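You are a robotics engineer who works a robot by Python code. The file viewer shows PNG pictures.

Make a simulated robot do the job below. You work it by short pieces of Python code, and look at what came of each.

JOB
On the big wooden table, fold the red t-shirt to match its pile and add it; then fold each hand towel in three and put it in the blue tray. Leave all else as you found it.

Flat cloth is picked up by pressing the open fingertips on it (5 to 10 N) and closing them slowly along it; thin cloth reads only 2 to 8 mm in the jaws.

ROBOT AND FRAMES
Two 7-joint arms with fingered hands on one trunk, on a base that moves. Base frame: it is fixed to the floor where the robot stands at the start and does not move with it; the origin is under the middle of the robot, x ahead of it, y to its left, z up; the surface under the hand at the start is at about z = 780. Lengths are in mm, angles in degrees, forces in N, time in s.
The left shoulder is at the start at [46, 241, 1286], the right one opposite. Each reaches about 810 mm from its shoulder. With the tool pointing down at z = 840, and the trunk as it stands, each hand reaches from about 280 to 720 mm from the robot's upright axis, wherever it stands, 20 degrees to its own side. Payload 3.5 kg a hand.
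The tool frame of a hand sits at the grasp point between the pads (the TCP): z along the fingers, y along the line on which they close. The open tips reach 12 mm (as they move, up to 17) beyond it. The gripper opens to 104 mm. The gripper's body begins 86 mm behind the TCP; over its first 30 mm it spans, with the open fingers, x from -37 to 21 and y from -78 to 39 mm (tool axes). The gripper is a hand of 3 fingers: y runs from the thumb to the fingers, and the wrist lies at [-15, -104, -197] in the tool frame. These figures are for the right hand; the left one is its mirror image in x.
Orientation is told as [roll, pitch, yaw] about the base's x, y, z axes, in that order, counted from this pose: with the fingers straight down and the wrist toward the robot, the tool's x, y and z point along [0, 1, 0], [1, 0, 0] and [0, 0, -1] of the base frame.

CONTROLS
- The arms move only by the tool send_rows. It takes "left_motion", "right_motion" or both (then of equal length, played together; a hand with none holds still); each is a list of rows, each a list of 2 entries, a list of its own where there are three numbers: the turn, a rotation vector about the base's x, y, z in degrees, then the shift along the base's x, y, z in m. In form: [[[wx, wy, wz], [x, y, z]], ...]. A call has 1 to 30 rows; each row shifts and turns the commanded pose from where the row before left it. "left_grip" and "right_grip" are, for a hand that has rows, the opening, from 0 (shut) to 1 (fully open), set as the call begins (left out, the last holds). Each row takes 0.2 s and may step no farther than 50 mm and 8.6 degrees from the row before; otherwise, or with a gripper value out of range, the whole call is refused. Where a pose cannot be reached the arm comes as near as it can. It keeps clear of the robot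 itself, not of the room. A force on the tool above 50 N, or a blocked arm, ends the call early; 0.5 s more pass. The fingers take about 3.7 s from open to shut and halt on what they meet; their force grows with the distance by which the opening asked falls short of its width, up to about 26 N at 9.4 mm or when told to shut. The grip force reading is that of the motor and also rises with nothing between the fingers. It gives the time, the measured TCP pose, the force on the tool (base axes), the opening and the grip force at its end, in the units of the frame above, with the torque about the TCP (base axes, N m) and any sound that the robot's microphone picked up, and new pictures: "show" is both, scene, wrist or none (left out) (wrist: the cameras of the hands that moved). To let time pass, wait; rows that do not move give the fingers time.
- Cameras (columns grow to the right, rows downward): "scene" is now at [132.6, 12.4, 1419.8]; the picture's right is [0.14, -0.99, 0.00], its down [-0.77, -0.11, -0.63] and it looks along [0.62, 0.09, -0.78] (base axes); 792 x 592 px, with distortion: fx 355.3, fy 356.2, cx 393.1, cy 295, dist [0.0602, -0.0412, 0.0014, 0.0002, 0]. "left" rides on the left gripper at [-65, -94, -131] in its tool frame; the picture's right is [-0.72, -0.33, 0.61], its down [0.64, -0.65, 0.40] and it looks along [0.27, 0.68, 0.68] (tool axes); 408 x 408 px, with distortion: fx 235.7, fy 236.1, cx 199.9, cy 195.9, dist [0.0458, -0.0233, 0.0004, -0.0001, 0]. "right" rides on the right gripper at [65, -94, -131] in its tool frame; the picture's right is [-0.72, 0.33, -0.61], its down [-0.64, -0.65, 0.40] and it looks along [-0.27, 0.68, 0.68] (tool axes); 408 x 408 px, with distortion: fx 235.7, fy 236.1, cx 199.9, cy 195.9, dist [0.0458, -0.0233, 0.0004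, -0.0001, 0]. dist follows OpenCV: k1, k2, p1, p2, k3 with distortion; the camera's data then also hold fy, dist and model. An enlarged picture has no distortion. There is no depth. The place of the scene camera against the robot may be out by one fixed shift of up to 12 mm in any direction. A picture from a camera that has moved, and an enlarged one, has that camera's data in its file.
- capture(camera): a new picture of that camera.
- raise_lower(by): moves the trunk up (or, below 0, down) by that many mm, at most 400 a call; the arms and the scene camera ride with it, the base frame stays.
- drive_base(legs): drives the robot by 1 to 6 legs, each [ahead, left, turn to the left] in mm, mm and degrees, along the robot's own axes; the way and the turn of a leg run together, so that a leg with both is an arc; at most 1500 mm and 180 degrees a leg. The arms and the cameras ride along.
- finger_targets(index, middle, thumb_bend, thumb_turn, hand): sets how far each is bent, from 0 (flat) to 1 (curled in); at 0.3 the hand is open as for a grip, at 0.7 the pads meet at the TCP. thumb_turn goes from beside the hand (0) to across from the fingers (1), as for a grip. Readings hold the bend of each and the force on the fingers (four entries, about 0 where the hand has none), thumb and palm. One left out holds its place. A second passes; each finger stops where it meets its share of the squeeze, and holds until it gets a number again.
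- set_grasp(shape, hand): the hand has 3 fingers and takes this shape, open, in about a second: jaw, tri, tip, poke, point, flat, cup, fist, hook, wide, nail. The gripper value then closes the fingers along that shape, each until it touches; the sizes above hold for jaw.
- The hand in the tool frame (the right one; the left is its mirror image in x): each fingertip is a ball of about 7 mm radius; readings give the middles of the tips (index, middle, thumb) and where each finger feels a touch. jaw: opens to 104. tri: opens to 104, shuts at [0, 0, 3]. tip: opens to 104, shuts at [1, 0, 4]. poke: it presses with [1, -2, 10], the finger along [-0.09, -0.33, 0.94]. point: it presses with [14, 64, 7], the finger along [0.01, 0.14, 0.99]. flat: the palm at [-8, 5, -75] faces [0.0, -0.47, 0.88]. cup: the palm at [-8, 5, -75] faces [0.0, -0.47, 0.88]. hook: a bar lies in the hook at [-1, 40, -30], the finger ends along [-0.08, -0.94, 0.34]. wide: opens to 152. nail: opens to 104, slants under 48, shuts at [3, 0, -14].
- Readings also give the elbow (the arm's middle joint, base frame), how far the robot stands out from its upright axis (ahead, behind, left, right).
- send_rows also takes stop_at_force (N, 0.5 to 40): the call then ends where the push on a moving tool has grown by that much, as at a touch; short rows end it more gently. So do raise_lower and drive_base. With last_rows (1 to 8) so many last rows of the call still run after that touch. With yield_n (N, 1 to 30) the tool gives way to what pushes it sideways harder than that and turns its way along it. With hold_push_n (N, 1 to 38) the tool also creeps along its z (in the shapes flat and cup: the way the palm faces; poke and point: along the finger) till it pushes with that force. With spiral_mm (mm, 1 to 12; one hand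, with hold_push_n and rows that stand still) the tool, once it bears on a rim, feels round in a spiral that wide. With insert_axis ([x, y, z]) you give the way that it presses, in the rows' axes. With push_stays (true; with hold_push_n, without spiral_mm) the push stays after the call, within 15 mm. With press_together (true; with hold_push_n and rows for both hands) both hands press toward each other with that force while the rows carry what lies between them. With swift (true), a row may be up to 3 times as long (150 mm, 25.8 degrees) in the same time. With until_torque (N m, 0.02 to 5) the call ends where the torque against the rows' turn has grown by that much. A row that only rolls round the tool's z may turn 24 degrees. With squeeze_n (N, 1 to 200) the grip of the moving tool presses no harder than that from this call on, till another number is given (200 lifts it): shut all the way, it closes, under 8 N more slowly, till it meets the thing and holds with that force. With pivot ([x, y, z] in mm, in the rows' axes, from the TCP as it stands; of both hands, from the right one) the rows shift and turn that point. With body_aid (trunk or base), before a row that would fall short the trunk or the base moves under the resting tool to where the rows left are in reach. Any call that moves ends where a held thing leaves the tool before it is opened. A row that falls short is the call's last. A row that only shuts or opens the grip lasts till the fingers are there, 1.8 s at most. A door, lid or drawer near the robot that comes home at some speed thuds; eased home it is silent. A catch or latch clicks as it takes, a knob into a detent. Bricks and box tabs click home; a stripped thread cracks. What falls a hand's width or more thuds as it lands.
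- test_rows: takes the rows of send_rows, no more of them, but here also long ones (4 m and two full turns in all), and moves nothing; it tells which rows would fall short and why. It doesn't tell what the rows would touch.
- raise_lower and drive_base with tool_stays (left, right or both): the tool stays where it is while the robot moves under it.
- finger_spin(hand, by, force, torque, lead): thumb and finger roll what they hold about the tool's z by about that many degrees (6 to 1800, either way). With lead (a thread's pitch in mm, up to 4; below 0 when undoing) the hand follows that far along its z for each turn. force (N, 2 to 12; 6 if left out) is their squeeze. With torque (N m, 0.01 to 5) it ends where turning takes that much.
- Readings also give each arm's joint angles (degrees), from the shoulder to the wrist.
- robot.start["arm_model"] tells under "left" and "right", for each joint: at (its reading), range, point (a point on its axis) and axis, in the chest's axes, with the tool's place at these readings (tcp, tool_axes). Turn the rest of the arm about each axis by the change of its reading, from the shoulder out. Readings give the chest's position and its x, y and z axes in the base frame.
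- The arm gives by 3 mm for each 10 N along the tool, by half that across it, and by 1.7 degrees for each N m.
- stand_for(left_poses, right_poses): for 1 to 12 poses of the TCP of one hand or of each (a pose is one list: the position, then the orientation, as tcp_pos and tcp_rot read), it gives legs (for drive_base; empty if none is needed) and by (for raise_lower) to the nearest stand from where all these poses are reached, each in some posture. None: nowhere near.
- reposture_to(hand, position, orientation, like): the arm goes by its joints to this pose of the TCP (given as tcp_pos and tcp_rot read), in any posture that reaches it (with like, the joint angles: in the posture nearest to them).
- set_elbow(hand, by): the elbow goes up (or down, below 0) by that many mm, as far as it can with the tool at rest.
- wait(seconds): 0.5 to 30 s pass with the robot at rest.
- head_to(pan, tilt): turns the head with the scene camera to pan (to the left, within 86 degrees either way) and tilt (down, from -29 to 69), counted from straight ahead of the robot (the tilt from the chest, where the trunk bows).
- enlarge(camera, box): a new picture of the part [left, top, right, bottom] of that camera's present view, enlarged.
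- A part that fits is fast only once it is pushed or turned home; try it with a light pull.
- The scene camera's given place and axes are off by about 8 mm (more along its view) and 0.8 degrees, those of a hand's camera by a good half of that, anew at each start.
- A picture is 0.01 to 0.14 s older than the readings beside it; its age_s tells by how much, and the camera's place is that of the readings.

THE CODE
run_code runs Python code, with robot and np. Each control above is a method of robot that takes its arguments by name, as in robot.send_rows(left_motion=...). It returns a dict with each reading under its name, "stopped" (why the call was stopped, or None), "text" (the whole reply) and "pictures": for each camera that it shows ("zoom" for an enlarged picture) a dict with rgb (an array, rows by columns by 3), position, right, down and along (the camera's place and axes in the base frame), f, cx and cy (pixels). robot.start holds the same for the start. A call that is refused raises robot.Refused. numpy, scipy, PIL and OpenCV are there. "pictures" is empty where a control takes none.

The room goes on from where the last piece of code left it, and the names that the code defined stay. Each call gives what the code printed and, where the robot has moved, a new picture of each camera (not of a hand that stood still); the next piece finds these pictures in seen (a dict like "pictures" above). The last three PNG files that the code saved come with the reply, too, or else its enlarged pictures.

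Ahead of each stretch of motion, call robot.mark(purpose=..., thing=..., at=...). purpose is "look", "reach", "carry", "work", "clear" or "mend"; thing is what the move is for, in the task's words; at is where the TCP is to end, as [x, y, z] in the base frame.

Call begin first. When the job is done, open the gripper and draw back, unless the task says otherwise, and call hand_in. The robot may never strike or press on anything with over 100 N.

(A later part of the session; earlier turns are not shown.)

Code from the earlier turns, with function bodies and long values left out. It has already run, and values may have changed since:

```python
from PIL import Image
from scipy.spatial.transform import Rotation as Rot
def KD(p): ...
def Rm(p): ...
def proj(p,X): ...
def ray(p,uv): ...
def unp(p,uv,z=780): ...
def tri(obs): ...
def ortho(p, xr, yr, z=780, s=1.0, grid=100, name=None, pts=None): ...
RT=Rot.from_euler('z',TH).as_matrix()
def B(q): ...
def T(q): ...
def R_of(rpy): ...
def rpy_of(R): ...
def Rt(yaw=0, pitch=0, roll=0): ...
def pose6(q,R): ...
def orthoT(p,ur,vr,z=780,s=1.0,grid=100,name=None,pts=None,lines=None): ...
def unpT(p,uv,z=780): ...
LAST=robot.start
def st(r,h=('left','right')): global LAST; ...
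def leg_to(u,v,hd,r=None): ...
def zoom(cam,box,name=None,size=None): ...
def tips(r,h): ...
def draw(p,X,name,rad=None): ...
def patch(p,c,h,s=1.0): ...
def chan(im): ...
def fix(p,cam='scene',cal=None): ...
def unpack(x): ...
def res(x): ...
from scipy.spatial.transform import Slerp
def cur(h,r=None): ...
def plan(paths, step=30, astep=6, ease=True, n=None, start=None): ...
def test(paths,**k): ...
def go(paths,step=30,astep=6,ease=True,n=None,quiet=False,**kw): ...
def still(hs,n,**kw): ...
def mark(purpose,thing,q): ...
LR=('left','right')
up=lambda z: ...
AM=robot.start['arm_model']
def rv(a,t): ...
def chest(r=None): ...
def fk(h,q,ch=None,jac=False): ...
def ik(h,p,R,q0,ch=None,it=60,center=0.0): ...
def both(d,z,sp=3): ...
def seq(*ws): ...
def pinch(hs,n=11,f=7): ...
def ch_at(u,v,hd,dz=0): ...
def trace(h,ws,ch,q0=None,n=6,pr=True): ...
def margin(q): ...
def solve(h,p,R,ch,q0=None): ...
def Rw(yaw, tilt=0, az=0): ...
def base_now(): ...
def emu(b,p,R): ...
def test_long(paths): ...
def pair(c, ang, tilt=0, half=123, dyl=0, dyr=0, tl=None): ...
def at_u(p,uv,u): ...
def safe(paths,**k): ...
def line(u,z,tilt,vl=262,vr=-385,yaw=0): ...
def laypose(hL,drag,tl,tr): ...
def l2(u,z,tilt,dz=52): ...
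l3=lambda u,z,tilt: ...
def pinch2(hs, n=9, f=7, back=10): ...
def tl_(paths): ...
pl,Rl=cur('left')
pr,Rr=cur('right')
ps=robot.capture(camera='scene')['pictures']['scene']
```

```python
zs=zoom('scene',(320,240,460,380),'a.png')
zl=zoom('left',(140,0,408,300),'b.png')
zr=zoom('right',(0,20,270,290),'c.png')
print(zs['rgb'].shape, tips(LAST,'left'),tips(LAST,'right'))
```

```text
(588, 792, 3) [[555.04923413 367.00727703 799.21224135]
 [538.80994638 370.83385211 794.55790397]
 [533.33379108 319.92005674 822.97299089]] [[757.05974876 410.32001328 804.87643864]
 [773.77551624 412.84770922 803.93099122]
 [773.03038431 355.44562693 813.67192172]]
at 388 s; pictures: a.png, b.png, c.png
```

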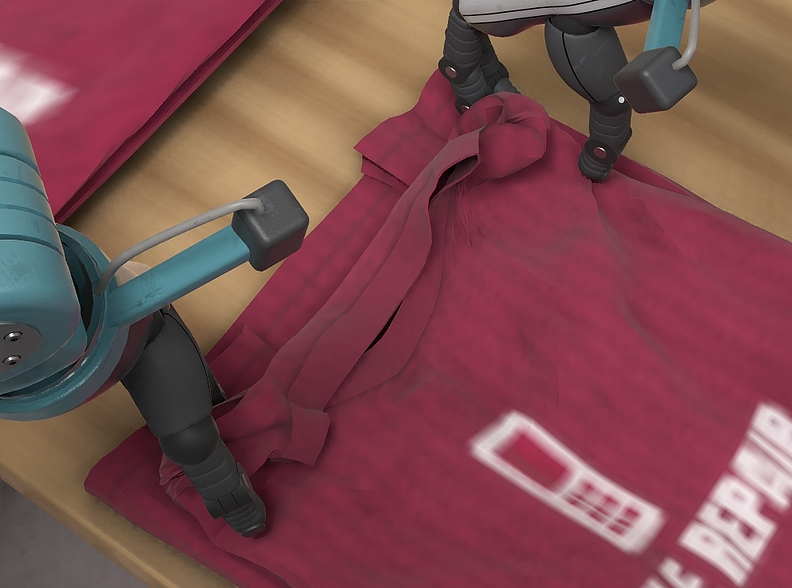

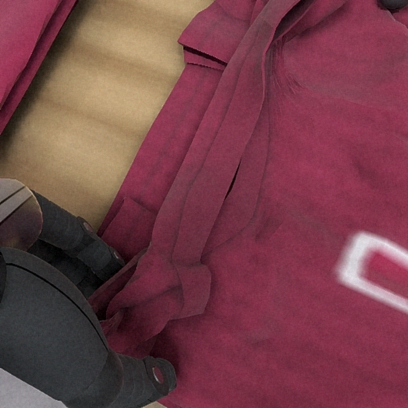

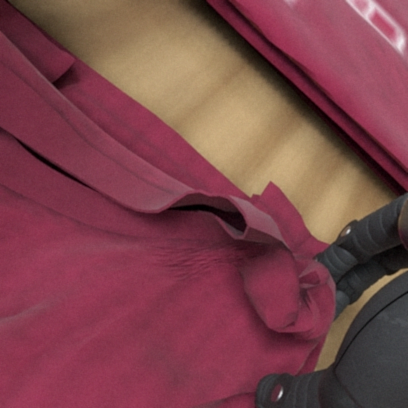

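```python
def ch_move(u,v,hd,dz=0):
    c,C=chest(); u0,v0,h0=base_now(); Rz=Rot.from_euler('z',hd-h0,degrees=True).as_matrix()
    return np.array([u,v,dz])+Rz@(c-np.array([u0,v0,0])),Rz@C
def thumbpose(pt,R,off=(0,-44,7)):
    return (np.array(pt,float)-(RT.T@R)@np.array(off),R)
def margin(h,ws,ch,q0=None,n=4):
    q=np.array(q0 if q0 is not None else LAST[h+'_joint angles'],float); rg=np.array(AM[h]['range']); worst=0; mm=999; el=[]
    q,e=ik(h,ws[0][0],ws[0][1],q,ch,it=60,center=3); worst=e
    for (p0,R0_),(p,R) in zip(ws[:-1],ws[1:]):
        sl=Slerp([0,1],Rot.from_matrix([R0_,R]))
        for s in np.linspace(0,1,n+1)[1:]:
            q,e=ik(h,np.array(p0)+(np.array(p)-np.array(p0))*s,sl(s).as_matrix(),q,ch,it=20,center=3); worst=max(worst,e); el.append(q[3])
            mm=min(mm,np.min(np.minimum(q-rg[:,0],rg[:,1]-q)[[0,1,2,4,5,6]]))
    return round(worst),round(mm),round(min(el)),round(max(el))
RL=Rw(65,5,90); RR=Rw(80,8,90)
WL=[thumbpose((640,170,806),RL),thumbpose((635,285,812),RL),((625,255,800),Rw(65)),((625,200,1000),Rw(65,10,90)),((625,130,1150),Rw(65,20,90))]
WR=[thumbpose((812,170,806),RR),thumbpose((815,285,812),RR),((813,255,800),Rw(85)),((813,200,1000),Rw(85,10,90)),((813,130,1150),Rw(85,20,90))]
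import time; t0=time.time()
for b in [(300,-20,36),(300,20,36),(300,60,36),(300,20,25),(300,20,45),(340,0,36),(340,-30,45),(260,40,36),(260,80,25),(340,-30,36)]:
    ch=ch_move(*b); print(b,margin('left',WL,ch),margin('right',WR,ch))
print(time.time()-t0)
```

```text
(300, -20, 36) (1, 1, 83, 106) (0, 25, 42, 112)
(300, 20, 36) (25, 1, 80, 102) (0, 34, 58, 116)
(300, 60, 36) (50, 1, 76, 99) (0, 40, 69, 118)
(300, 20, 25) (0, 1, 91, 111) (0, 13, 26, 105)
(300, 20, 45) (49, 1, 71, 99) (0, 46, 72, 123)
(340, 0, 36) (6, 1, 92, 114) (0, 32, 63, 123)
(340, -30, 45) (9, 1, 85, 110) (0, 39, 68, 128)
(260, 40, 36) (46, 1, 65, 91) (0, 35, 50, 107)
(260, 80, 25) (39, 1, 73, 93) (0, 23, 35, 99)
(340, -30, 36) (0, 1, 94, 116) (0, 26, 52, 120)
0.6500821113586426
at 388 s; pictures: none, as the robot has not moved
```

```python
for b in [(310,0,30),(300,15,28)]:
  ch=ch_move(*b)
  for yl in (50,65):
    RL=Rw(yl,0,90)
    WL=[thumbpose((640,170,806),RL),thumbpose((635,285,812),RL),((625,255,800),Rw(yl)),((625,200,1000),Rw(yl,10,90)),((625,130,1150),Rw(yl,20,90))]
    print(b,yl); trace('left',WL,ch)
  trace('right',WR,ch)
```

```text
(310, 0, 30) 50
    left [668. 204. 813.] err 0 q [ 57.   7. -95.  93.  16. -97. 109.] elb [ 431.  359. 1058.]
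    left [663. 319. 819.] err 0 q [ 56.  24. -87.  98.  16. -88.  99.] elb [ 377.  429. 1068.]
    left [625 255 800] err 0 q [ 48.  19. -87. 103.   7. -96. 103.] elb [ 367.  396. 1032.]
    left [ 625  200 1000] err 0 q [  96.    1. -104.  118.   57. -114.  132.] elb [ 505.  366. 1247.]
    left [ 625  130 1150] err 0 q [ 129.  -16.  -96.  105.   88. -114.  129.] elb [ 493.  257. 1400.]
(310, 0, 30) 65
    left [659. 210. 813.] err 0 q [  55.    4.  -93.   89.   19. -105.  120.] elb [ 436.  344. 1053.]
    left [654. 325. 819.] err 0 q [ 55.  21. -85.  96.  17. -97. 110.] elb [ 386.  416. 1062.]
    left [625 255 800] err 0 q [  47.   14.  -86.   98.    9. -105.  114.] elb [ 383.  375. 1028.]
    left [ 625  200 1000] err 0 q [ 101.   -5. -107.  111.   68. -114.  147.] elb [ 515.  339. 1267.]
    left [ 625  130 1150] err 0 q [ 133.  -21. -100.   98.   97. -114.  140.] elb [ 489.  227. 1410.]
    right [820. 212. 819.] err 0 q [ 40.  19. -42.  74.  53. -49. -24.] elb [ 670. -158. 1019.]
    right [823. 327. 825.] err 0 q [ 55.  -2. -46.  39.  56. -41. -32.] elb [ 668.  -31. 1071.]
    right [813 255 800] err 0 q [ 50.   8. -50.  55.  54. -51. -28.] elb [ 680.  -88. 1047.]
    right [ 813  200 1000] err 0 q [ 53.  29. -42.  97.  62. -68. -10.] elb [ 726. -184. 1080.]
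    right [ 813  130 1150] err 0 q [ 59.  43. -30. 111.  81. -72.  -5.] elb [ 746. -249. 1133.]
(300, 15, 28) 50
    left [668. 204. 813.] err 0 q [ 57.   6. -94.  91.  17. -97. 111.] elb [ 437.  363. 1058.]
    left [663. 319. 819.] err 0 q [ 56.  23. -87.  98.  16. -89. 100.] elb [ 384.  437. 1066.]
    left [625 255 800] err 0 q [ 48.  18. -87. 102.   7. -97. 104.] elb [ 375.  403. 1030.]
    left [ 625  200 1000] err 0 q [  97.   -1. -104.  116.   59. -114.  134.] elb [ 511.  366. 1250.]
    left [ 625  130 1150] err 0 q [ 129.  -18.  -96.  102.   89. -114.  129.] elb [ 493.  257. 1399.]
(300, 15, 28) 65
    left [659. 210. 813.] err 0 q [  55.    3.  -92.   87.   19. -105.  121.] elb [ 441.  347. 1053.]
    left [654. 325. 819.] err 0 q [ 55.  20. -85.  95.  17. -99. 111.] elb [ 393.  424. 1061.]
    left [625 255 800] err 0 q [  47.   13.  -86.   97.   10. -106.  115.] elb [ 390.  382. 1027.]
    left [ 625  200 1000] err 0 q [ 101.   -6. -107.  109.   70. -114.  148.] elb [ 519.  340. 1268.]
    left [ 625  130 1150] err 2 q [ 133.  -22. -100.   95.   98. -114.  140.] elb [ 488.  232. 1407.]
    right [820. 212. 819.] err 0 q [ 41.  18. -42.  71.  56. -50. -29.] elb [ 657. -149. 1022.]
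    right [823. 327. 825.] err 0 q [ 57.  -4. -45.  35.  59. -41. -38.] elb [ 656.  -21. 1077.]
    right [813 255 800] err 0 q [ 51.   7. -50.  53.  56. -51. -33.] elb [ 667.  -79. 1050.]
    right [ 813  200 1000] err 0 q [ 54.  28. -42.  94.  65. -68. -14.] elb [ 711. -178. 1082.]
    right [ 813  130 1150] err 0 q [ 60.  42. -30. 108.  82. -72.  -9.] elb [ 729. -243. 1134.]
at 388 s; pictures: none, as the robot has not moved
```

```python
mark('work','red t-shirt',(720,210,815))
r=st(robot.drive_base(legs=[leg_to(310,5,30)],tool_stays='both'))
RL=Rw(58,0,90); RR=Rw(80,6,90)
a={'left':thumbpose((612,168,822),Rw(60,-15,90)),'right':thumbpose((832,160,820),Rw(84,-2,90))}
b={'left':thumbpose((640,172,808),RL),'right':thumbpose((812,170,808),RR)}
print(a['left'][0],a['right'][0],b['left'][0],b['right'][0])
print(tl_(seq(a,b)))
```

```text
t 390.4 stopped None base [293.7, 73.6, 43.7] T [303.   4.] chest [321.9, 94.9, 1250.8]
  left T [605.2 210.4 813.4] rpyT [-15.1  26.2  58.4] F [0.3 0.2 0. ] w 40.6 gf 0.1 ff [0.1, 0.0, 0.0, 0.0, 0.0, 0.1] 
     q [53.7, 27.4, -87.4, 109.3, 34.2, -79.3, 120.3] elb [ 356.  441. 1063.]
  right T [835.4 195.2 812.5] rpyT [-0.3  8.4 86.6] F [-0.6  0.9 -0.6] w 42.8 gf 0.0 ff [0.0, 0.0, 0.0, 0.0, 0.0, 0.0] 
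     q [50.4, 14.5, -47.9, 61.4, 53.3, -62.8, -29.1] elb [ 694. -114. 1052.]
[634.         206.61845068 818.89915059] [836.59925238 203.97660309 825.46856999] [663.31644763 209.31411623 815.        ] [819.64051982 212.36246717 819.49103267]
every row is in reach
at 391 s; pictures: scene
```

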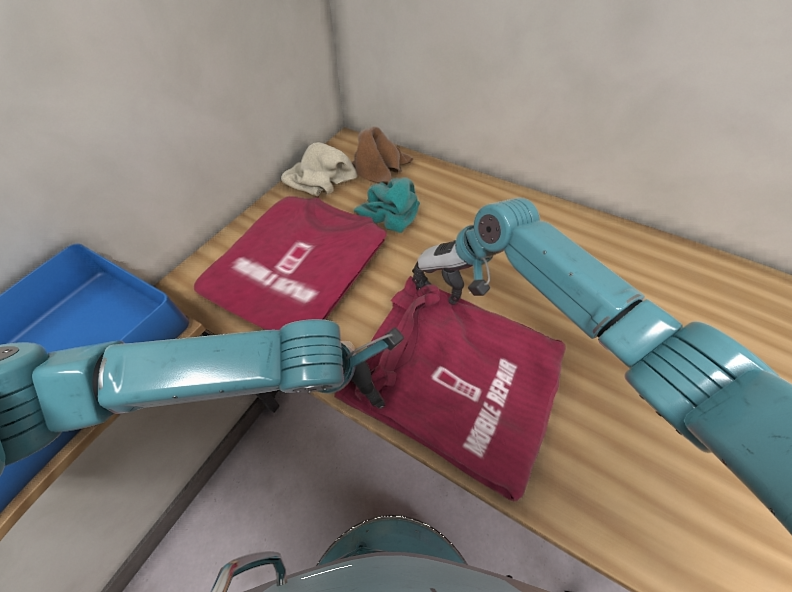

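```python
RL=Rw(58,10,90); RR=Rw(80,12,90)
a={'left':thumbpose((612,168,826),Rw(60,-12,90)),'right':thumbpose((832,158,822),Rw(84,2,90))}
b={'left':thumbpose((638,170,809),RL),'right':thumbpose((814,170,809),RR)}
c={'left':thumbpose((634,250,809),RL),'right':thumbpose((816,250,809),RR)}
d={'left':thumbpose((632,295,822),RL),'right':thumbpose((817,295,822),Rw(80,18,90))}
print(tl_(seq(a,b,c,d)))
r=safe(seq(a,b),step=10,astep=5,left_grip=.7,right_grip=.7)
print(T(tips(r,'left')[2]),T(tips(r,'right')[2]))
zs=zoom('scene',(330,250,490,430),'a.png')
```

```text
every row is in reach
t 393.2 stopped None base [293.6, 73.7, 43.7] T [303.   4.] chest [321.8, 95.4, 1250.7]
  left T [661.5 205.6 822.5] rpyT [ 5.5 -8.3 57.5] F [-0.5 -0.1 -0.2] w 73.8 gf 0.1 ff [0.0, 0.0, 0.0, 0.1, 0.0, 0.1] 
     q [60.9, -1.6, -102.5, 86.7, 19.8, -107.9, 119.3] elb [ 461.  328. 1073.]
  right T [821.9 211.1 825.1] rpyT [  2.3 -11.8  79.9] F [ 0.4  0.4 -0.1] w 72.5 gf 0.2 ff [0.0, 0.1, 0.1, 0.1, 0.0, 0.1] 
     q [37.5, 20.1, -39.8, 75.5, 57.3, -46.7, -28.4] elb [ 666. -167. 1015.]
[638.13137226 169.35992541 813.38092639] [814.84506287 168.72245454 813.04211905]
at 394 s; pictures: scene, right, left, a.png
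```

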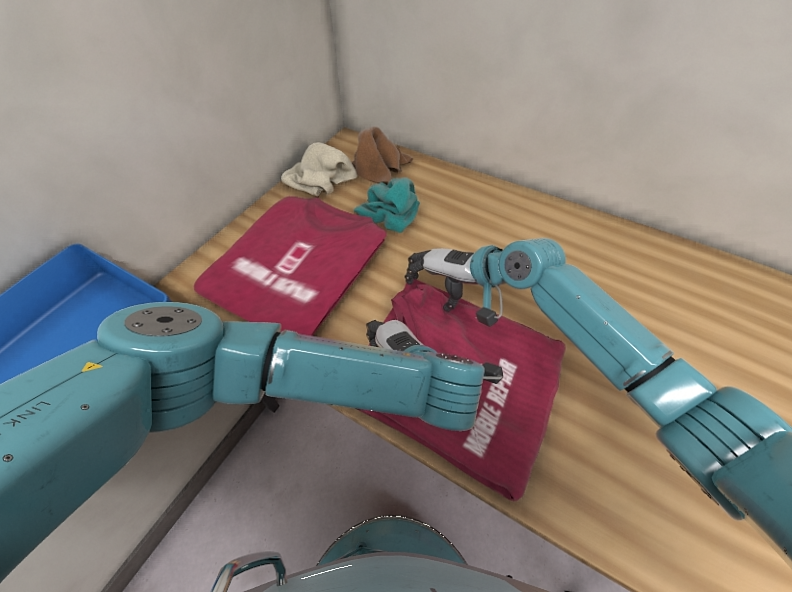

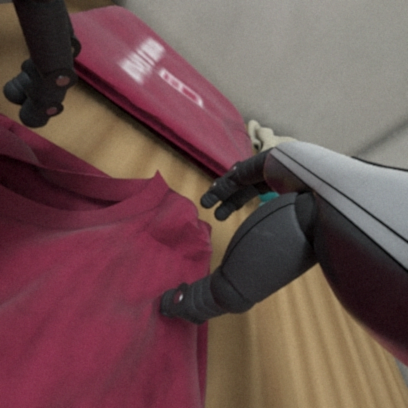

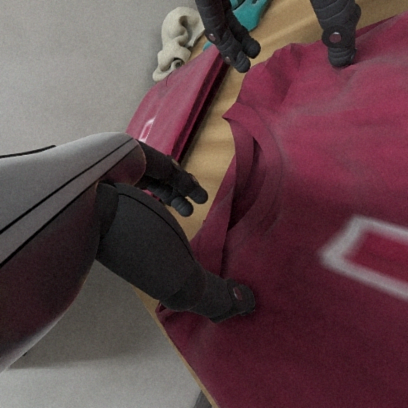

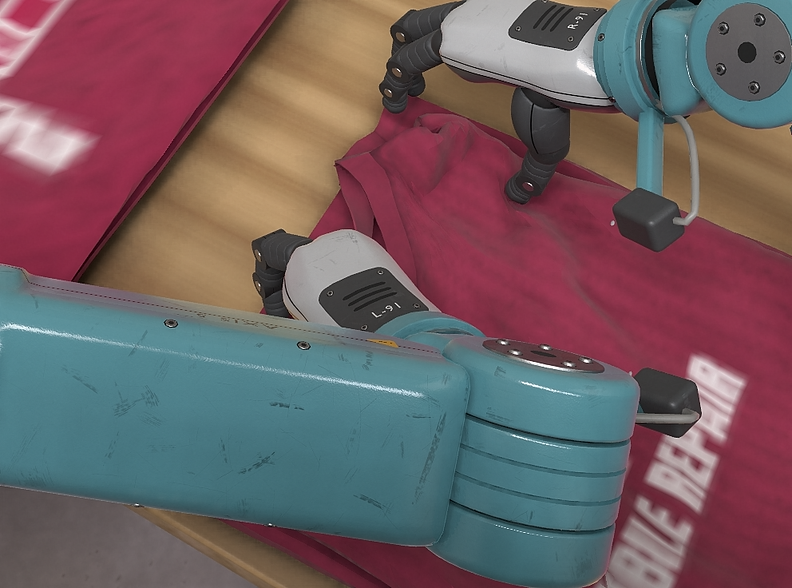

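```python
zl=zoom('left',(130,0,390,360),'b.png',size=1.8)
zr=zoom('right',(0,100,260,360),'c.png',size=1.8)
pl=robot.capture(camera='left')['pictures']['left']; pr=robot.capture(camera='right')['pictures']['right']
o1=orthoT(fix(pl,'left'),(550,900),(100,350),z=802,s=2,grid=50); o2=orthoT(fix(pr,'right'),(550,900),(100,350),z=802,s=2,grid=50)
Image.fromarray(np.hstack([o1,o2])).save('o.png')
```

```text
at 400 s; pictures: b.png, c.png, o.png
```

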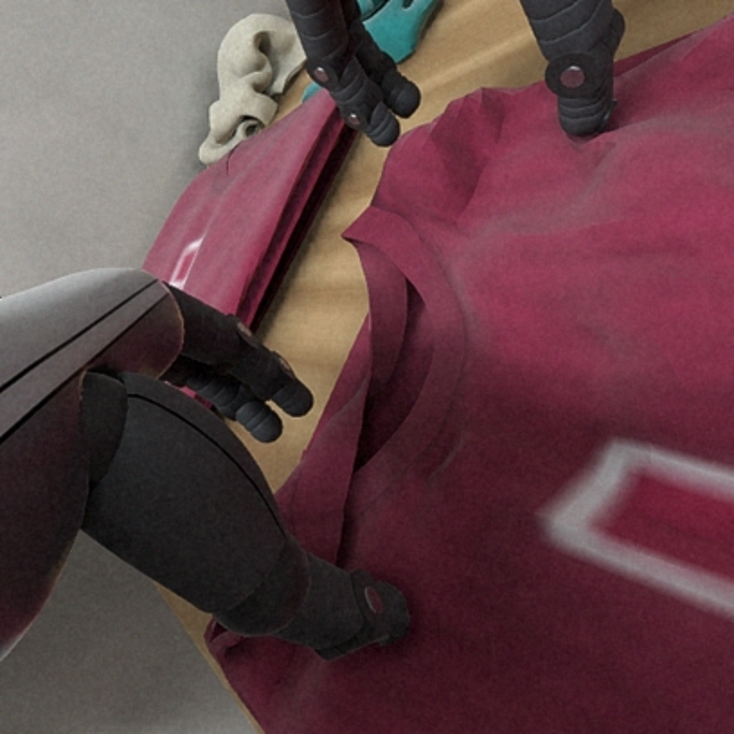

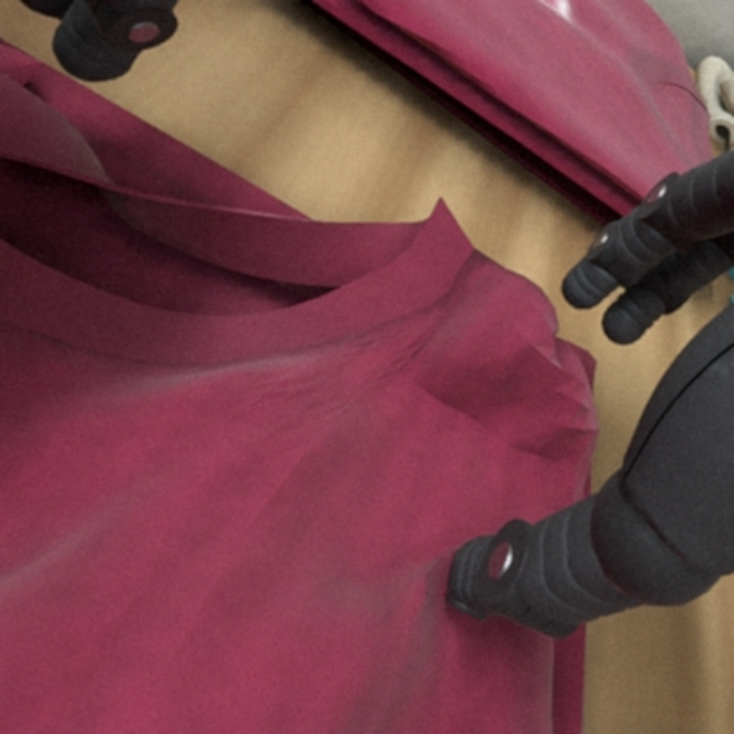

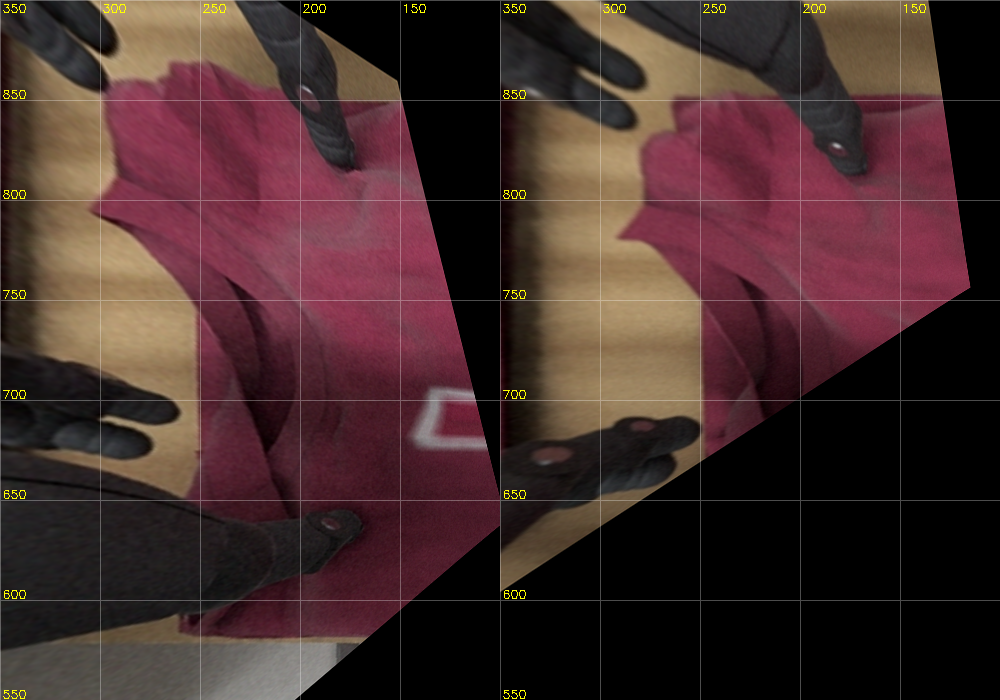

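```python
off=(0,-44,3)
b={'left':thumbpose((640,185,807),RL,off),'right':thumbpose((817,185,812),RR,off)}
c={'left':thumbpose((638,250,809),RL,off),'right':thumbpose((820,245,813),RR,off)}
d={'left':thumbpose((634,292,822),RL,off),'right':thumbpose((820,275,835),Rw(80,14,90),off)}
e={'left':thumbpose((630,285,850),Rw(58,4,90),off),'right':thumbpose((818,268,856),Rw(80,12,90),off)}
mark('work','red t-shirt',e['left'][0])
r=safe(seq(b,c,d,e),step=11,astep=5)
zs=zoom('scene',(300,250,480,430),'a.png')
pl=robot.capture(camera='left')['pictures']['left']; pr=robot.capture(camera='right')['pictures']['right']
o1=orthoT(fix(pl,'left'),(550,900),(100,350),z=802,s=2,grid=50); o2=orthoT(fix(pr,'right'),(550,900),(100,350),z=802,s=2,grid=50)
Image.fromarray(np.hstack([o1,o2])).save('o.png')
```

```text
t 404.3 stopped None base [293.7, 73.7, 43.7] T [303.   4.] chest [321.9, 95.4, 1250.3]
  left T [653.2 322.3 855.4] rpyT [ 2.3 -3.6 57.8] F [ 0.1  0.4 -0.3] w 73.8 gf 0.1 ff [0.0, 0.1, 0.0, 0.0, 0.1, 0.1] 
     q [68.5, 21.2, -98.2, 102.7, 25.0, -98.2, 114.0] elb [ 413.  438. 1113.]
  right T [825.5 309.9 867.7] rpyT [  1.8 -11.9  79.6] F [-0.2  0.5 -1.1] w 72.2 gf 0.1 ff [0.2, 0.1, 0.1, 0.0, 0.0, 0.1] 
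     q [50.3, 5.8, -42.4, 59.4, 52.0, -47.4, -24.6] elb [ 676.  -74. 1049.]
at 404 s; pictures: scene, right, left, a.png, o.png
```

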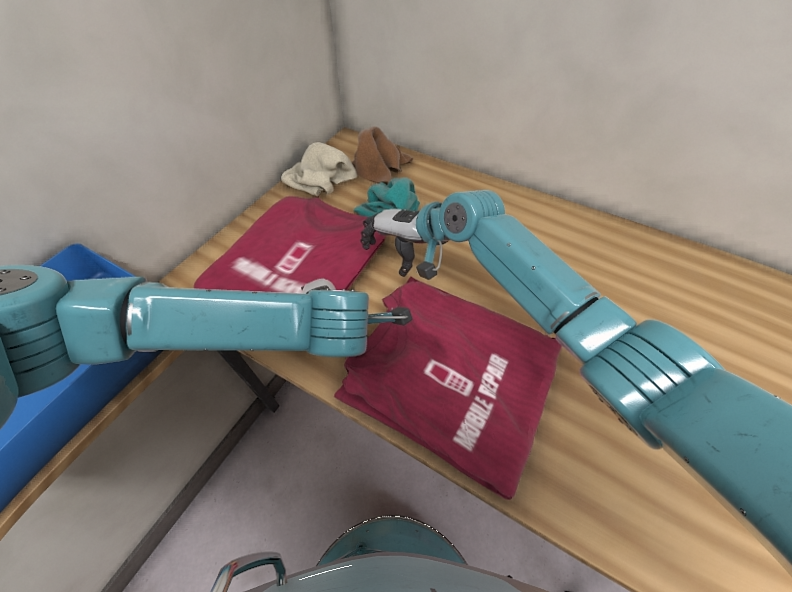

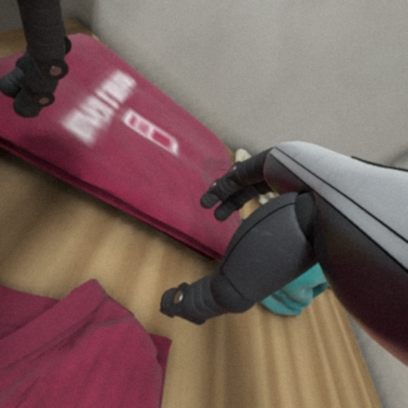

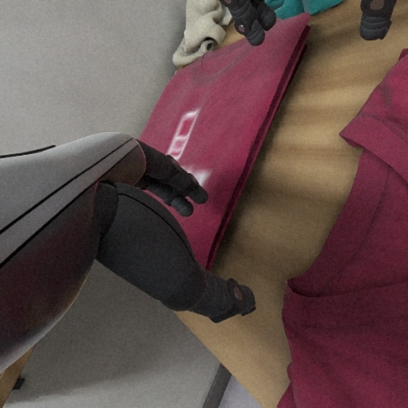

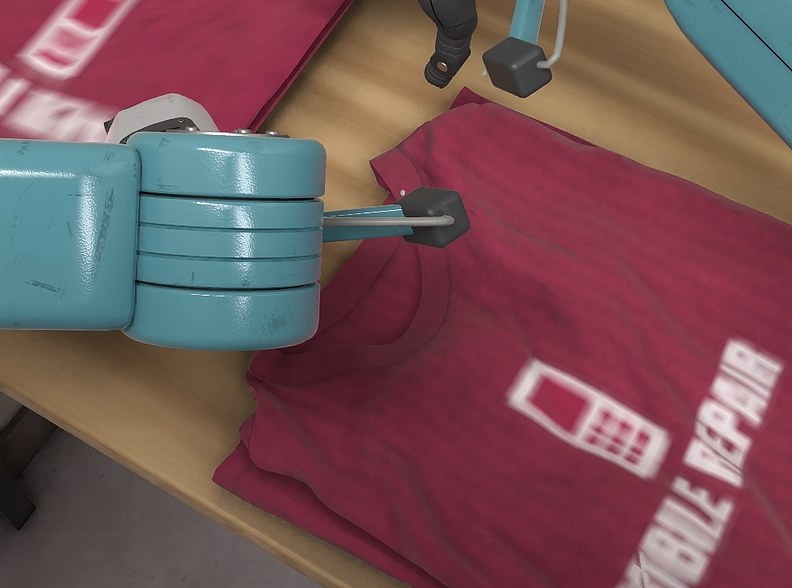

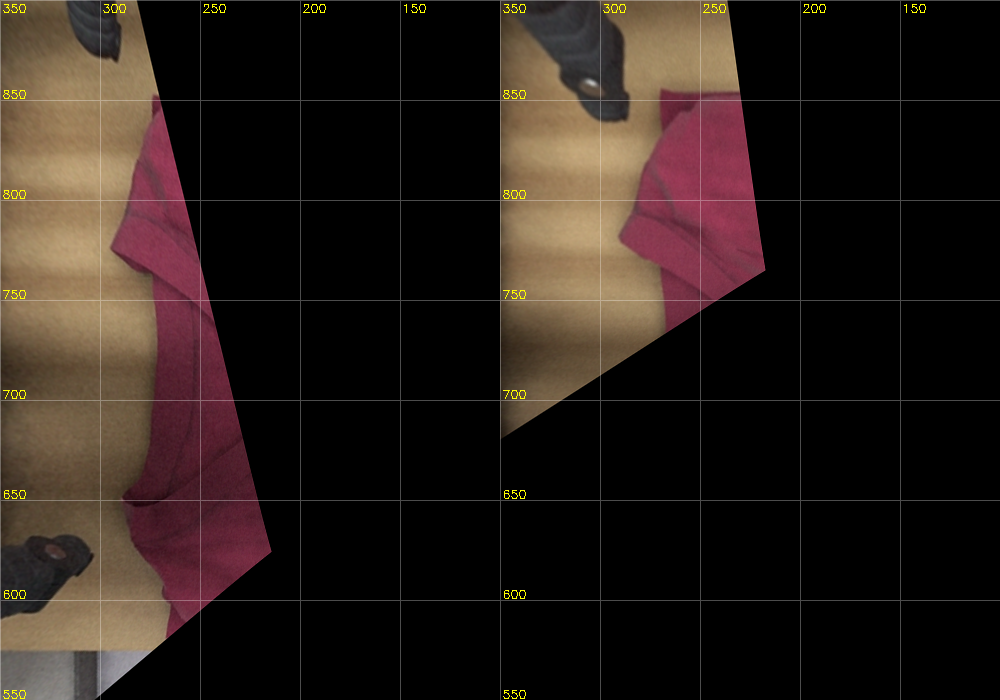

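```python
z1=zoom('scene',(310,250,590,520))
orthoT(fix(z1),(540,900),(-90,320),z=800,s=2.2,grid=50,name='o.png')
z2=zoom('scene',(170,150,410,350))
orthoT(fix(z2),(560,1010),(320,720),z=806,s=1.8,grid=50,name='p.png')
```

```text
at 404 s; pictures: o.png, p.png
```

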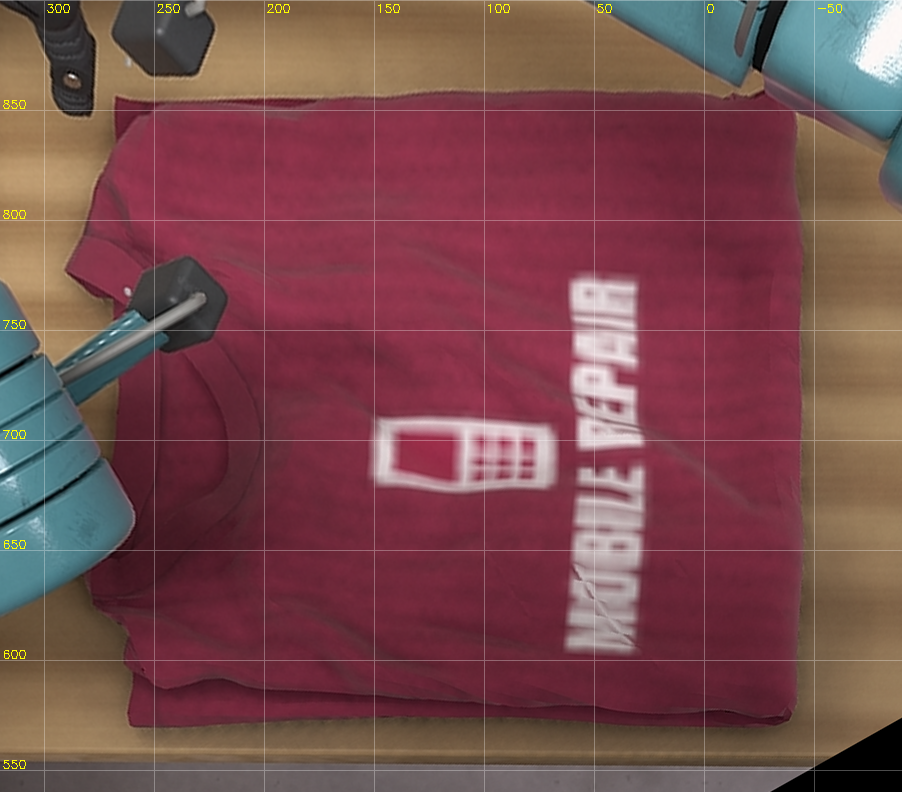

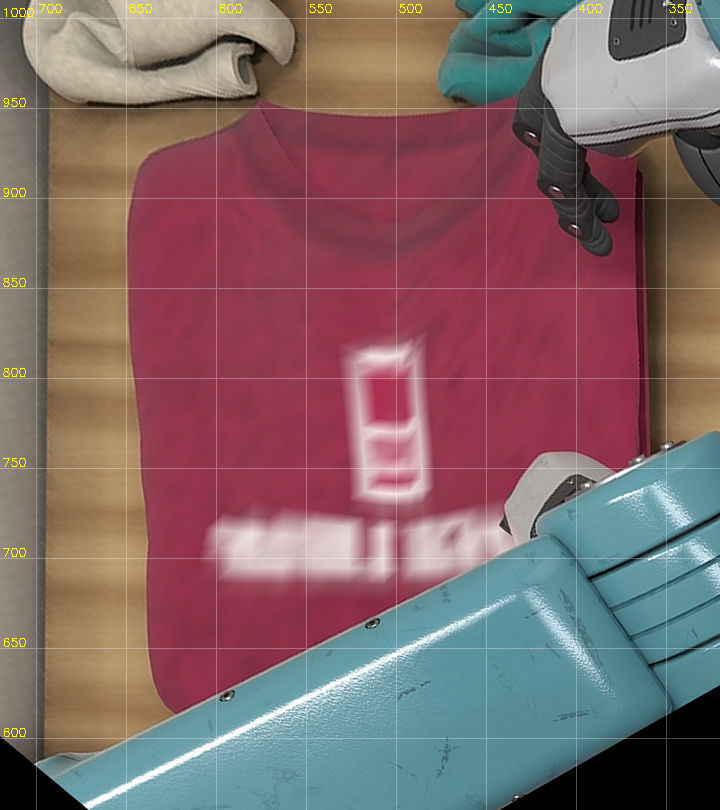

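```python
def pr2(c,ang,yl,yr,tl,tr,half=98):
    a=np.radians(ang); x=np.array([-np.sin(a),np.cos(a),0]); c=np.array(c,float)
    return {'left':(c+x*half,Rw(yl,tl,ang)),'right':(c-x*half,Rw(yr,tr,ang))}
PIN={'left':((620,253,801),Rw(68)),'right':((816,256,801),Rw(94))}
LIFT=[pr2((716,246,870),90,66,92,0,0),pr2((708,240,1000),65,45,68,5,5),pr2((700,235,1100),40,25,45,15,15),pr2((695,235,1150),20,12,25,22,22)]
ch=chest()
qs={}
for h in LR: qs[h]=trace(h,[PIN[h]]+[w[h] for w in LIFT],ch)[0]
for b in [(320,215,15),(345,215,15),(330,225,22)]:
    ch2=ch_move(*b); print(b)
    LAY=[pr2((590,505,1150),1.7,5,15,20,20),pr2((590,505,1112),1.7,5,15,20,20),pr2((680,507,1060),1.7,5,15,22,22),pr2((790,510,970),1.7,5,15,25,25),pr2((870,512,885),1.7,5,15,25,25),pr2((907,513,838),1.7,5,15,25,25)]
    for h in LR: trace(h,[w[h] for w in LAY],ch2,q0=qs[h])
```

```text
left [620 253 801] err 0 q [  55.   13.  -95.   98.   19. -105.  125.] elb [ 407.  385. 1052.]
    left [618. 246. 870.] err 0 q [  61.   14.  -92.  109.   26. -114.  124.] elb [ 423.  399. 1080.]
    left [ 619.  281. 1000.] err 0 q [  82.   24.  -90.  129.   38. -112.  109.] elb [ 422.  462. 1179.]
    left [ 637.  310. 1100.] err 0 q [ 95.  36. -86. 137.  41. -99.  88.] elb [ 379.  501. 1250.]
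    left [ 661.  327. 1150.] err 0 q [ 97.  46. -81. 136.  41. -80.  73.] elb [ 331.  522. 1259.]
    right [816 256 801] err 0 q [ 53.   7. -48.  48.  62. -54. -45.] elb [ 683.  -72. 1057.]
    right [814. 246. 870.] err 0 q [ 54.  14. -49.  67.  60. -62. -29.] elb [ 703. -105. 1064.]
    right [ 797.  199. 1000.] err 0 q [ 53.  27. -46. 106.  44. -77.  16.] elb [ 723. -172. 1076.]
    right [ 763.  160. 1100.] err 0 q [  60.   29.  -47.  131.   28. -100.   50.] elb [ 740. -171. 1104.]
    right [ 729.  143. 1150.] err 0 q [ 101.   28.  -84.  137.   43. -114.  100.] elb [ 772. -138. 1279.]
(320, 215, 15)
    left [ 587.  603. 1150.] err 33 q [ 87. 106. -65. 143.  83. -49.  34.] elb [ 182.  731. 1269.]
    left [ 587.  603. 1112.] err 38 q [ 72. 109. -65. 143.  75. -36.  35.] elb [ 176.  725. 1289.]
    left [ 677.  605. 1060.] err 0 q [ 57.  88. -62. 141.  29. -47.  68.] elb [ 271.  758. 1237.]
    left [787. 608. 970.] err 0 q [ 50.  64. -64. 114.  13. -41.  66.] elb [ 362.  739. 1146.]
    left [867. 610. 885.] err 0 q [ 49.  45. -64.  85.   8. -29.  61.] elb [ 428.  688. 1089.]
    left [904. 611. 838.] err 0 q [ 50.  33. -63.  65.   7. -19.  58.] elb [ 464.  647. 1067.]
    right [ 593.  407. 1150.] err 0 q [ 122.  -21.  -89.  111.   69. -113.  125.] elb [ 637.  183. 1372.]
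    right [ 593.  407. 1112.] err 1 q [ 116.  -22.  -93.  113.   64. -114.  127.] elb [ 645.  193. 1339.]
    right [ 683.  409. 1060.] err 0 q [ 112.  -15. -107.  109.   52. -102.  123.] elb [ 676.  164. 1320.]
    right [793. 412. 970.] err 0 q [  95.   -8. -117.   93.   30.  -89.  114.] elb [ 705.  133. 1234.]
    right [873. 414. 885.] err 0 q [  76.   -5. -111.   68.   13.  -73.  102.] elb [ 691.  117. 1142.]
    right [910. 415. 838.] err 0 q [  65.   -9. -100.   46.    0.  -59.   95.] elb [ 657.  132. 1095.]
(345, 215, 15)
    left [ 587.  603. 1150.] err 41 q [ 91. 112. -68. 143.  92. -48.  24.] elb [ 178.  715. 1267.]
    left [ 587.  603. 1112.] err 46 q [ 80. 115. -73. 143.  87. -35.  21.] elb [ 171.  709. 1283.]
    left [ 677.  605. 1060.] err 7 q [ 59.  94. -67. 143.  29. -42.  69.] elb [ 272.  754. 1254.]
    left [787. 608. 970.] err 0 q [ 51.  68. -68. 119.   9. -41.  73.] elb [ 370.  747. 1162.]
    left [867. 610. 885.] err 0 q [ 48.  49. -67.  91.   4. -30.  68.] elb [ 435.  702. 1097.]
    left [904. 611. 838.] err 0 q [ 47.  38. -64.  73.   1. -22.  65.] elb [ 467.  665. 1069.]
    right [ 593.  407. 1150.] err 6 q [ 133.  -22.  -90.  113.   79. -104.  130.] elb [ 630.  182. 1414.]
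    right [ 593.  407. 1112.] err 14 q [ 116.  -22.  -91.  115.   65. -114.  130.] elb [ 669.  193. 1341.]
    right [ 683.  409. 1060.] err 0 q [ 111.  -17. -106.  110.   53. -106.  126.] elb [ 694.  176. 1315.]
    right [793. 412. 970.] err 0 q [  96.  -10. -118.   96.   32.  -93.  117.] elb [ 725.  142. 1237.]
    right [873. 414. 885.] err 0 q [  77.   -6. -113.   73.   13.  -78.  105.] elb [ 716.  119. 1144.]
    right [910. 415. 838.] err 0 q [  65.   -8. -102.   54.    0.  -65.   97.] elb [ 687.  123. 1093.]
(330, 225, 22)
    left [ 587.  603. 1150.] err 29 q [ 87.  92. -64. 143.  76. -54.  40.] elb [ 194.  751. 1259.]
    left [ 587.  603. 1112.] err 34 q [ 74.  95. -62. 143.  68. -45.  41.] elb [ 186.  749. 1260.]
    left [ 677.  605. 1060.] err 0 q [ 60.  75. -62. 138.  31. -53.  61.] elb [ 272.  763. 1199.]
    left [787. 608. 970.] err 0 q [ 53.  53. -65. 111.  16. -43.  58.] elb [ 356.  732. 1120.]
    left [867. 610. 885.] err 0 q [ 52.  35. -65.  80.  12. -29.  53.] elb [ 422.  678. 1076.]
    left [904. 611. 838.] err 0 q [ 53.  23. -65.  59.  11. -18.  49.] elb [ 461.  636. 1063.]
    right [ 593.  407. 1150.] err 0 q [ 126.  -17.  -90.  117.   78. -113.  134.] elb [ 653.  215. 1393.]
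    right [ 593.  407. 1112.] err 0 q [ 127.  -20.  -97.  118.   77. -107.  140.] elb [ 642.  225. 1391.]
    right [ 683.  409. 1060.] err 0 q [ 120.  -12. -113.  117.   61. -100.  136.] elb [ 686.  202. 1360.]
    right [793. 412. 970.] err 0 q [ 102.   -3. -124.  103.   36.  -93.  126.] elb [ 736.  168. 1266.]
    right [873. 414. 885.] err 0 q [  82.    4. -118.   82.   17.  -80.  112.] elb [ 740.  133. 1165.]
    right [910. 415. 838.] err 0 q [  69.    4. -106.   65.    4.  -70.  103.] elb [ 717.  124. 1105.]
at 404 s; pictures: none, as the robot has not moved
```

```python
def swivel(h,q,ch,dz):
    # emulate set_elbow
    p,R,pts=fk(h,q,ch); z0=pts[3][2]; q=np.array(q,float); rg=np.array(AM[h]['range'])
    for _ in range(80):
        t,Rq,J=fk(h,q,ch,True); nul=np.linalg.svd(J)[2][-1]
        z=fk(h,q,ch)[2][3][2]; z1=fk(h,q+nul*1.0,ch)[2][3][2]
        if abs(z-z0-dz)<4: break
        s=np.sign(z0+dz-z)*np.sign(z1-z); qn=q+nul*s*2.5
        if (qn<rg[:,0]+3).any() or (qn>rg[:,1]-1).any(): break
        q,_e=ik(h,p,R,qn,ch,it=5)
    return q
def sim_lay(b,dzs,LAY,q0,elb=-120,pr=True):
    out={}
    for h in LR:
        ch=ch_at(*b,dzs[0]); q,e=ik(h,LAY[0][h][0],LAY[0][h][1],q0[h],ch,it=80,center=3)
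        if h=='left': q=swivel(h,q,ch,elb)
        for w,dz in zip(LAY,dzs):
            ch=ch_at(*b,dz); q,e=trace(h,[w[h]],ch,q0=q,pr=pr)
for b in [(250,190,18),(280,170,24)]:
    print(b)
    LAY=[pr2((610,505,1150),1.7,10,25,5,10),pr2((610,505,1112),1.7,10,25,5,10),pr2((690,507,1055),1.7,10,25,15,18),pr2((790,510,970),1.7,10,25,25,25),pr2((870,512,885),1.7,10,25,32,32),pr2((907,513,838),1.7,10,25,35,35)]
    sim_lay(b,[0,0,0,-37,-120,-120],LAY,{'left':[60,50,-50,130,50,-70,50],'right':[80,10,-60,110,40,-100,80]},elb=0)
```

```text
(250, 190, 18)
    left [ 607.  603. 1150.] err 0 q [ 66.  67. -46. 125.  63. -80.  44.] elb [ 257.  729. 1239.]
    left [ 607.  603. 1112.] err 0 q [ 62.  69. -50. 126.  58. -74.  45.] elb [ 246.  729. 1232.]
    left [ 687.  605. 1055.] err 0 q [ 55.  59. -54. 114.  38. -58.  48.] elb [ 279.  712. 1187.]
    left [787. 608. 970.] err 0 q [ 52.  43. -54.  90.  24. -40.  47.] elb [ 336.  669. 1102.]
    left [867. 610. 885.] err 0 q [ 57.  29. -54.  67.  19. -26.  43.] elb [ 394.  624. 1012.]
    left [904. 611. 838.] err 0 q [ 59.  17. -54.  40.  17.  -9.  41.] elb [ 436.  574. 1010.]
    right [ 613.  407. 1150.] err 0 q [  88.   -5.  -77.  106.   40. -111.   85.] elb [ 633.  116. 1262.]
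    right [ 613.  407. 1112.] err 0 q [  88.   -3.  -85.  106.   40. -107.   91.] elb [ 636.  110. 1258.]
    right [ 693.  409. 1055.] err 0 q [ 85.   1. -95.  98.  27. -93.  88.] elb [ 643.   87. 1238.]
    right [793. 412. 970.] err 0 q [ 78.   3. -96.  80.  14. -77.  82.] elb [ 638.   77. 1163.]
    right [873. 414. 885.] err 0 q [ 74.   0. -91.  62.   3. -63.  77.] elb [ 627.   88. 1062.]
    right [910. 415. 838.] err 0 q [ 67.  -7. -86.  39. -10. -48.  80.] elb [ 597.  121. 1034.]
(280, 170, 24)
    left [ 607.  603. 1150.] err 0 q [ 68.  64. -48. 123.  64. -78.  38.] elb [ 247.  705. 1236.]
    left [ 607.  603. 1112.] err 0 q [ 63.  66. -51. 124.  60. -72.  40.] elb [ 236.  705. 1227.]
    left [ 687.  605. 1055.] err 0 q [ 56.  56. -55. 112.  42. -56.  42.] elb [ 271.  688. 1182.]
    left [787. 608. 970.] err 0 q [ 53.  40. -55.  89.  28. -38.  40.] elb [ 332.  647. 1099.]
    left [867. 610. 885.] err 0 q [ 58.  26. -55.  65.  26. -24.  35.] elb [ 394.  605. 1013.]
    left [904. 611. 838.] err 0 q [ 62.  14. -62.  37.  31.  -5.  32.] elb [ 441.  559. 1020.]
    right [ 613.  407. 1150.] err 0 q [  98.   -4.  -85.  108.   51. -110.  100.] elb [ 671.  134. 1309.]
    right [ 613.  407. 1112.] err 0 q [  98.   -4.  -92.  108.   50. -106.  104.] elb [ 671.  134. 1304.]
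    right [ 693.  409. 1055.] err 0 q [  94.    1. -103.  102.   36.  -96.  102.] elb [ 684.  113. 1277.]
    right [793. 412. 970.] err 0 q [  85.    5. -105.   87.   20.  -83.   94.] elb [ 689.   91. 1192.]
    right [873. 414. 885.] err 0 q [ 78.   6. -99.  73.   7. -73.  86.] elb [ 684.   84. 1079.]
    right [910. 415. 838.] err 0 q [ 69.   2. -93.  56.  -6. -62.  85.] elb [ 660.   97. 1036.]
at 404 s; pictures: none, as the robot has not moved
```

```python
def sim2(b,LAY,q0,elb=0,dzs=None):
    for h in LR:
        ch=ch_move(*b,(dzs or [0])[0]); q,e=ik(h,LAY[0][h][0],LAY[0][h][1],q0[h],ch,it=80,center=3)
        if h=='left' and elb: q=swivel(h,q,ch,elb)
        for i,w in enumerate(LAY):
            q,e=trace(h,[w[h]],ch_move(*b,dzs[i] if dzs else 0),q0=q)
LAY=[pr2((610,505,1150),1.7,12,35,8,10),pr2((610,505,1112),1.7,12,35,8,10),pr2((690,507,1055),1.7,12,30,15,18),pr2((790,510,970),1.7,10,25,20,22),pr2((870,512,885),1.7,8,22,24,28),pr2((907,513,838),1.7,6,20,26,30)]
for b in [(365,140,26),(370,120,22)]:
    print(b); sim2(b,LAY,{'left':[60,50,-50,130,50,-70,50],'right':[80,10,-60,110,40,-100,80]},elb=-60)
```

```text
(365, 140, 26)
    left [ 607.  603. 1150.] err 0 q [ 35.  76.  -4. 133.  76. -79.  32.] elb [ 240.  667. 1198.]
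    left [ 607.  603. 1112.] err 0 q [ 19.  81.   1. 135.  71. -69.  34.] elb [ 217.  662. 1208.]
    left [ 687.  605. 1055.] err 0 q [ 32.  64. -21. 126.  50. -63.  33.] elb [ 274.  654. 1132.]
    left [787. 608. 970.] err 0 q [ 37.  45. -33. 104.  37. -49.  24.] elb [ 346.  619. 1069.]
    left [867. 610. 885.] err 0 q [ 43.  31. -41.  74.  37. -29.  12.] elb [ 413.  579. 1047.]
    left [904. 611. 838.] err 0 q [ 52.  24. -57.  50.  59. -11.  -5.] elb [ 464.  562. 1064.]
    right [ 613.  407. 1150.] err 0 q [ 110.  -15.  -82.  105.   62. -109.  103.] elb [ 721.  159. 1324.]
    right [ 613.  407. 1112.] err 0 q [ 111.  -15.  -90.  107.   63. -103.  108.] elb [ 720.  160. 1325.]
    right [ 693.  409. 1055.] err 0 q [ 108.  -12. -104.  105.   52.  -99.  111.] elb [ 737.  150. 1304.]
    right [793. 412. 970.] err 0 q [  94.   -6. -113.   92.   33.  -91.  108.] elb [ 762.  127. 1228.]
    right [873. 414. 885.] err 0 q [  76.   -5. -112.   70.   12.  -81.  103.] elb [ 749.  112. 1138.]
    right [910. 415. 838.] err 0 q [  63.   -8. -102.   51.   -4.  -71.   99.] elb [ 714.  113. 1087.]
(370, 120, 22)
    left [ 607.  603. 1150.] err 0 q [118.  97. -92. 133.  83. -66.  29.] elb [ 213.  638. 1244.]
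    left [ 607.  603. 1112.] err 0 q [107.  99. -90. 134.  77. -59.  31.] elb [ 202.  634. 1244.]
    left [ 687.  605. 1055.] err 0 q [ 91.  87. -92. 127.  53. -42.  47.] elb [ 262.  655. 1244.]
    left [787. 608. 970.] err 0 q [ 73.  67. -87. 105.  30. -30.  61.] elb [ 357.  658. 1196.]
    left [867. 610. 885.] err 0 q [ 61.  48. -79.  77.  18. -16.  61.] elb [ 431.  620. 1126.]
    left [904. 611. 838.] err 0 q [ 58.  35. -78.  55.  17.  -4.  56.] elb [ 475.  580. 1095.]
    right [ 613.  407. 1150.] err 0 q [ 110.  -22.  -82.   97.   60. -106.   98.] elb [ 703.  138. 1320.]
    right [ 613.  407. 1112.] err 0 q [ 110.  -22.  -89.   99.   61. -101.  103.] elb [ 703.  139. 1318.]
    right [ 693.  409. 1055.] err 0 q [ 106.  -19. -103.   96.   50.  -96.  106.] elb [ 719.  130. 1293.]
    right [793. 412. 970.] err 0 q [  91.  -14. -111.   83.   32.  -88.  103.] elb [ 740.  111. 1217.]
    right [873. 414. 885.] err 0 q [  73.  -14. -110.   58.   10.  -76.   98.] elb [ 717.  103. 1129.]
    right [910. 415. 838.] err 0 q [  61.  -22. -100.   29.   -6.  -60.   97.] elb [ 664.  123. 1091.]
at 404 s; pictures: none, as the robot has not moved
```

```python
PIN={'left':((620,252,804),Rw(68)),'right':((816,256,804),Rw(93))}
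a={'left':((624,258,835),Rw(67)),'right':((817,260,838),Rw(91,2,90))}
mark('reach','red t-shirt',(718,254,800))
r=safe(seq(a,PIN),step=14,astep=4,left_grip=.42,right_grip=.42)
print(T(tips(r,'left')),T(tips(r,'right')))
zl=zoom('left',(120,100,340,360),'b.png',size=1.6)
zr=zoom('right',(70,100,290,360),'c.png',size=1.6)
```

```text
t 407.0 stopped None base [293.7, 73.7, 43.7] T [303.   4.] chest [321.6, 95.4, 1251.2]
  left T [619.7 252.2 803.9] rpyT [-0.2  0.  68.1] F [0.2 0.5 0.8] w 42.2 gf 0.1 ff [0.0, 0.1, 0.1, 0.1, 0.1, 0.0] 
     q [57.8, 12.7, -98.1, 98.1, 22.0, -104.3, 127.9] elb [ 416.  389. 1063.]
  right T [815.1 256.1 804.1] rpyT [ 0.2  0.1 93.3] F [-0.9  0.   0.3] w 44.3 gf 0.0 ff [0.0, 0.0, 0.1, 0.0, 0.0, 0.1] 
     q [51.6, 6.2, -46.0, 49.3, 60.0, -54.8, -43.9] elb [ 680.  -72. 1055.]
[[635.40947135 275.31713784 799.72062043]
 [620.71648404 283.271456   799.56267623]
 [608.67418788 226.24806373 800.7979245 ]] [[807.68947949 284.77793129 800.26913657]
 [824.85645752 285.86853328 800.60891987]
 [816.91402396 225.61262705 801.35290477]]
at 407 s; pictures: scene, right, left, b.png, c.png
```

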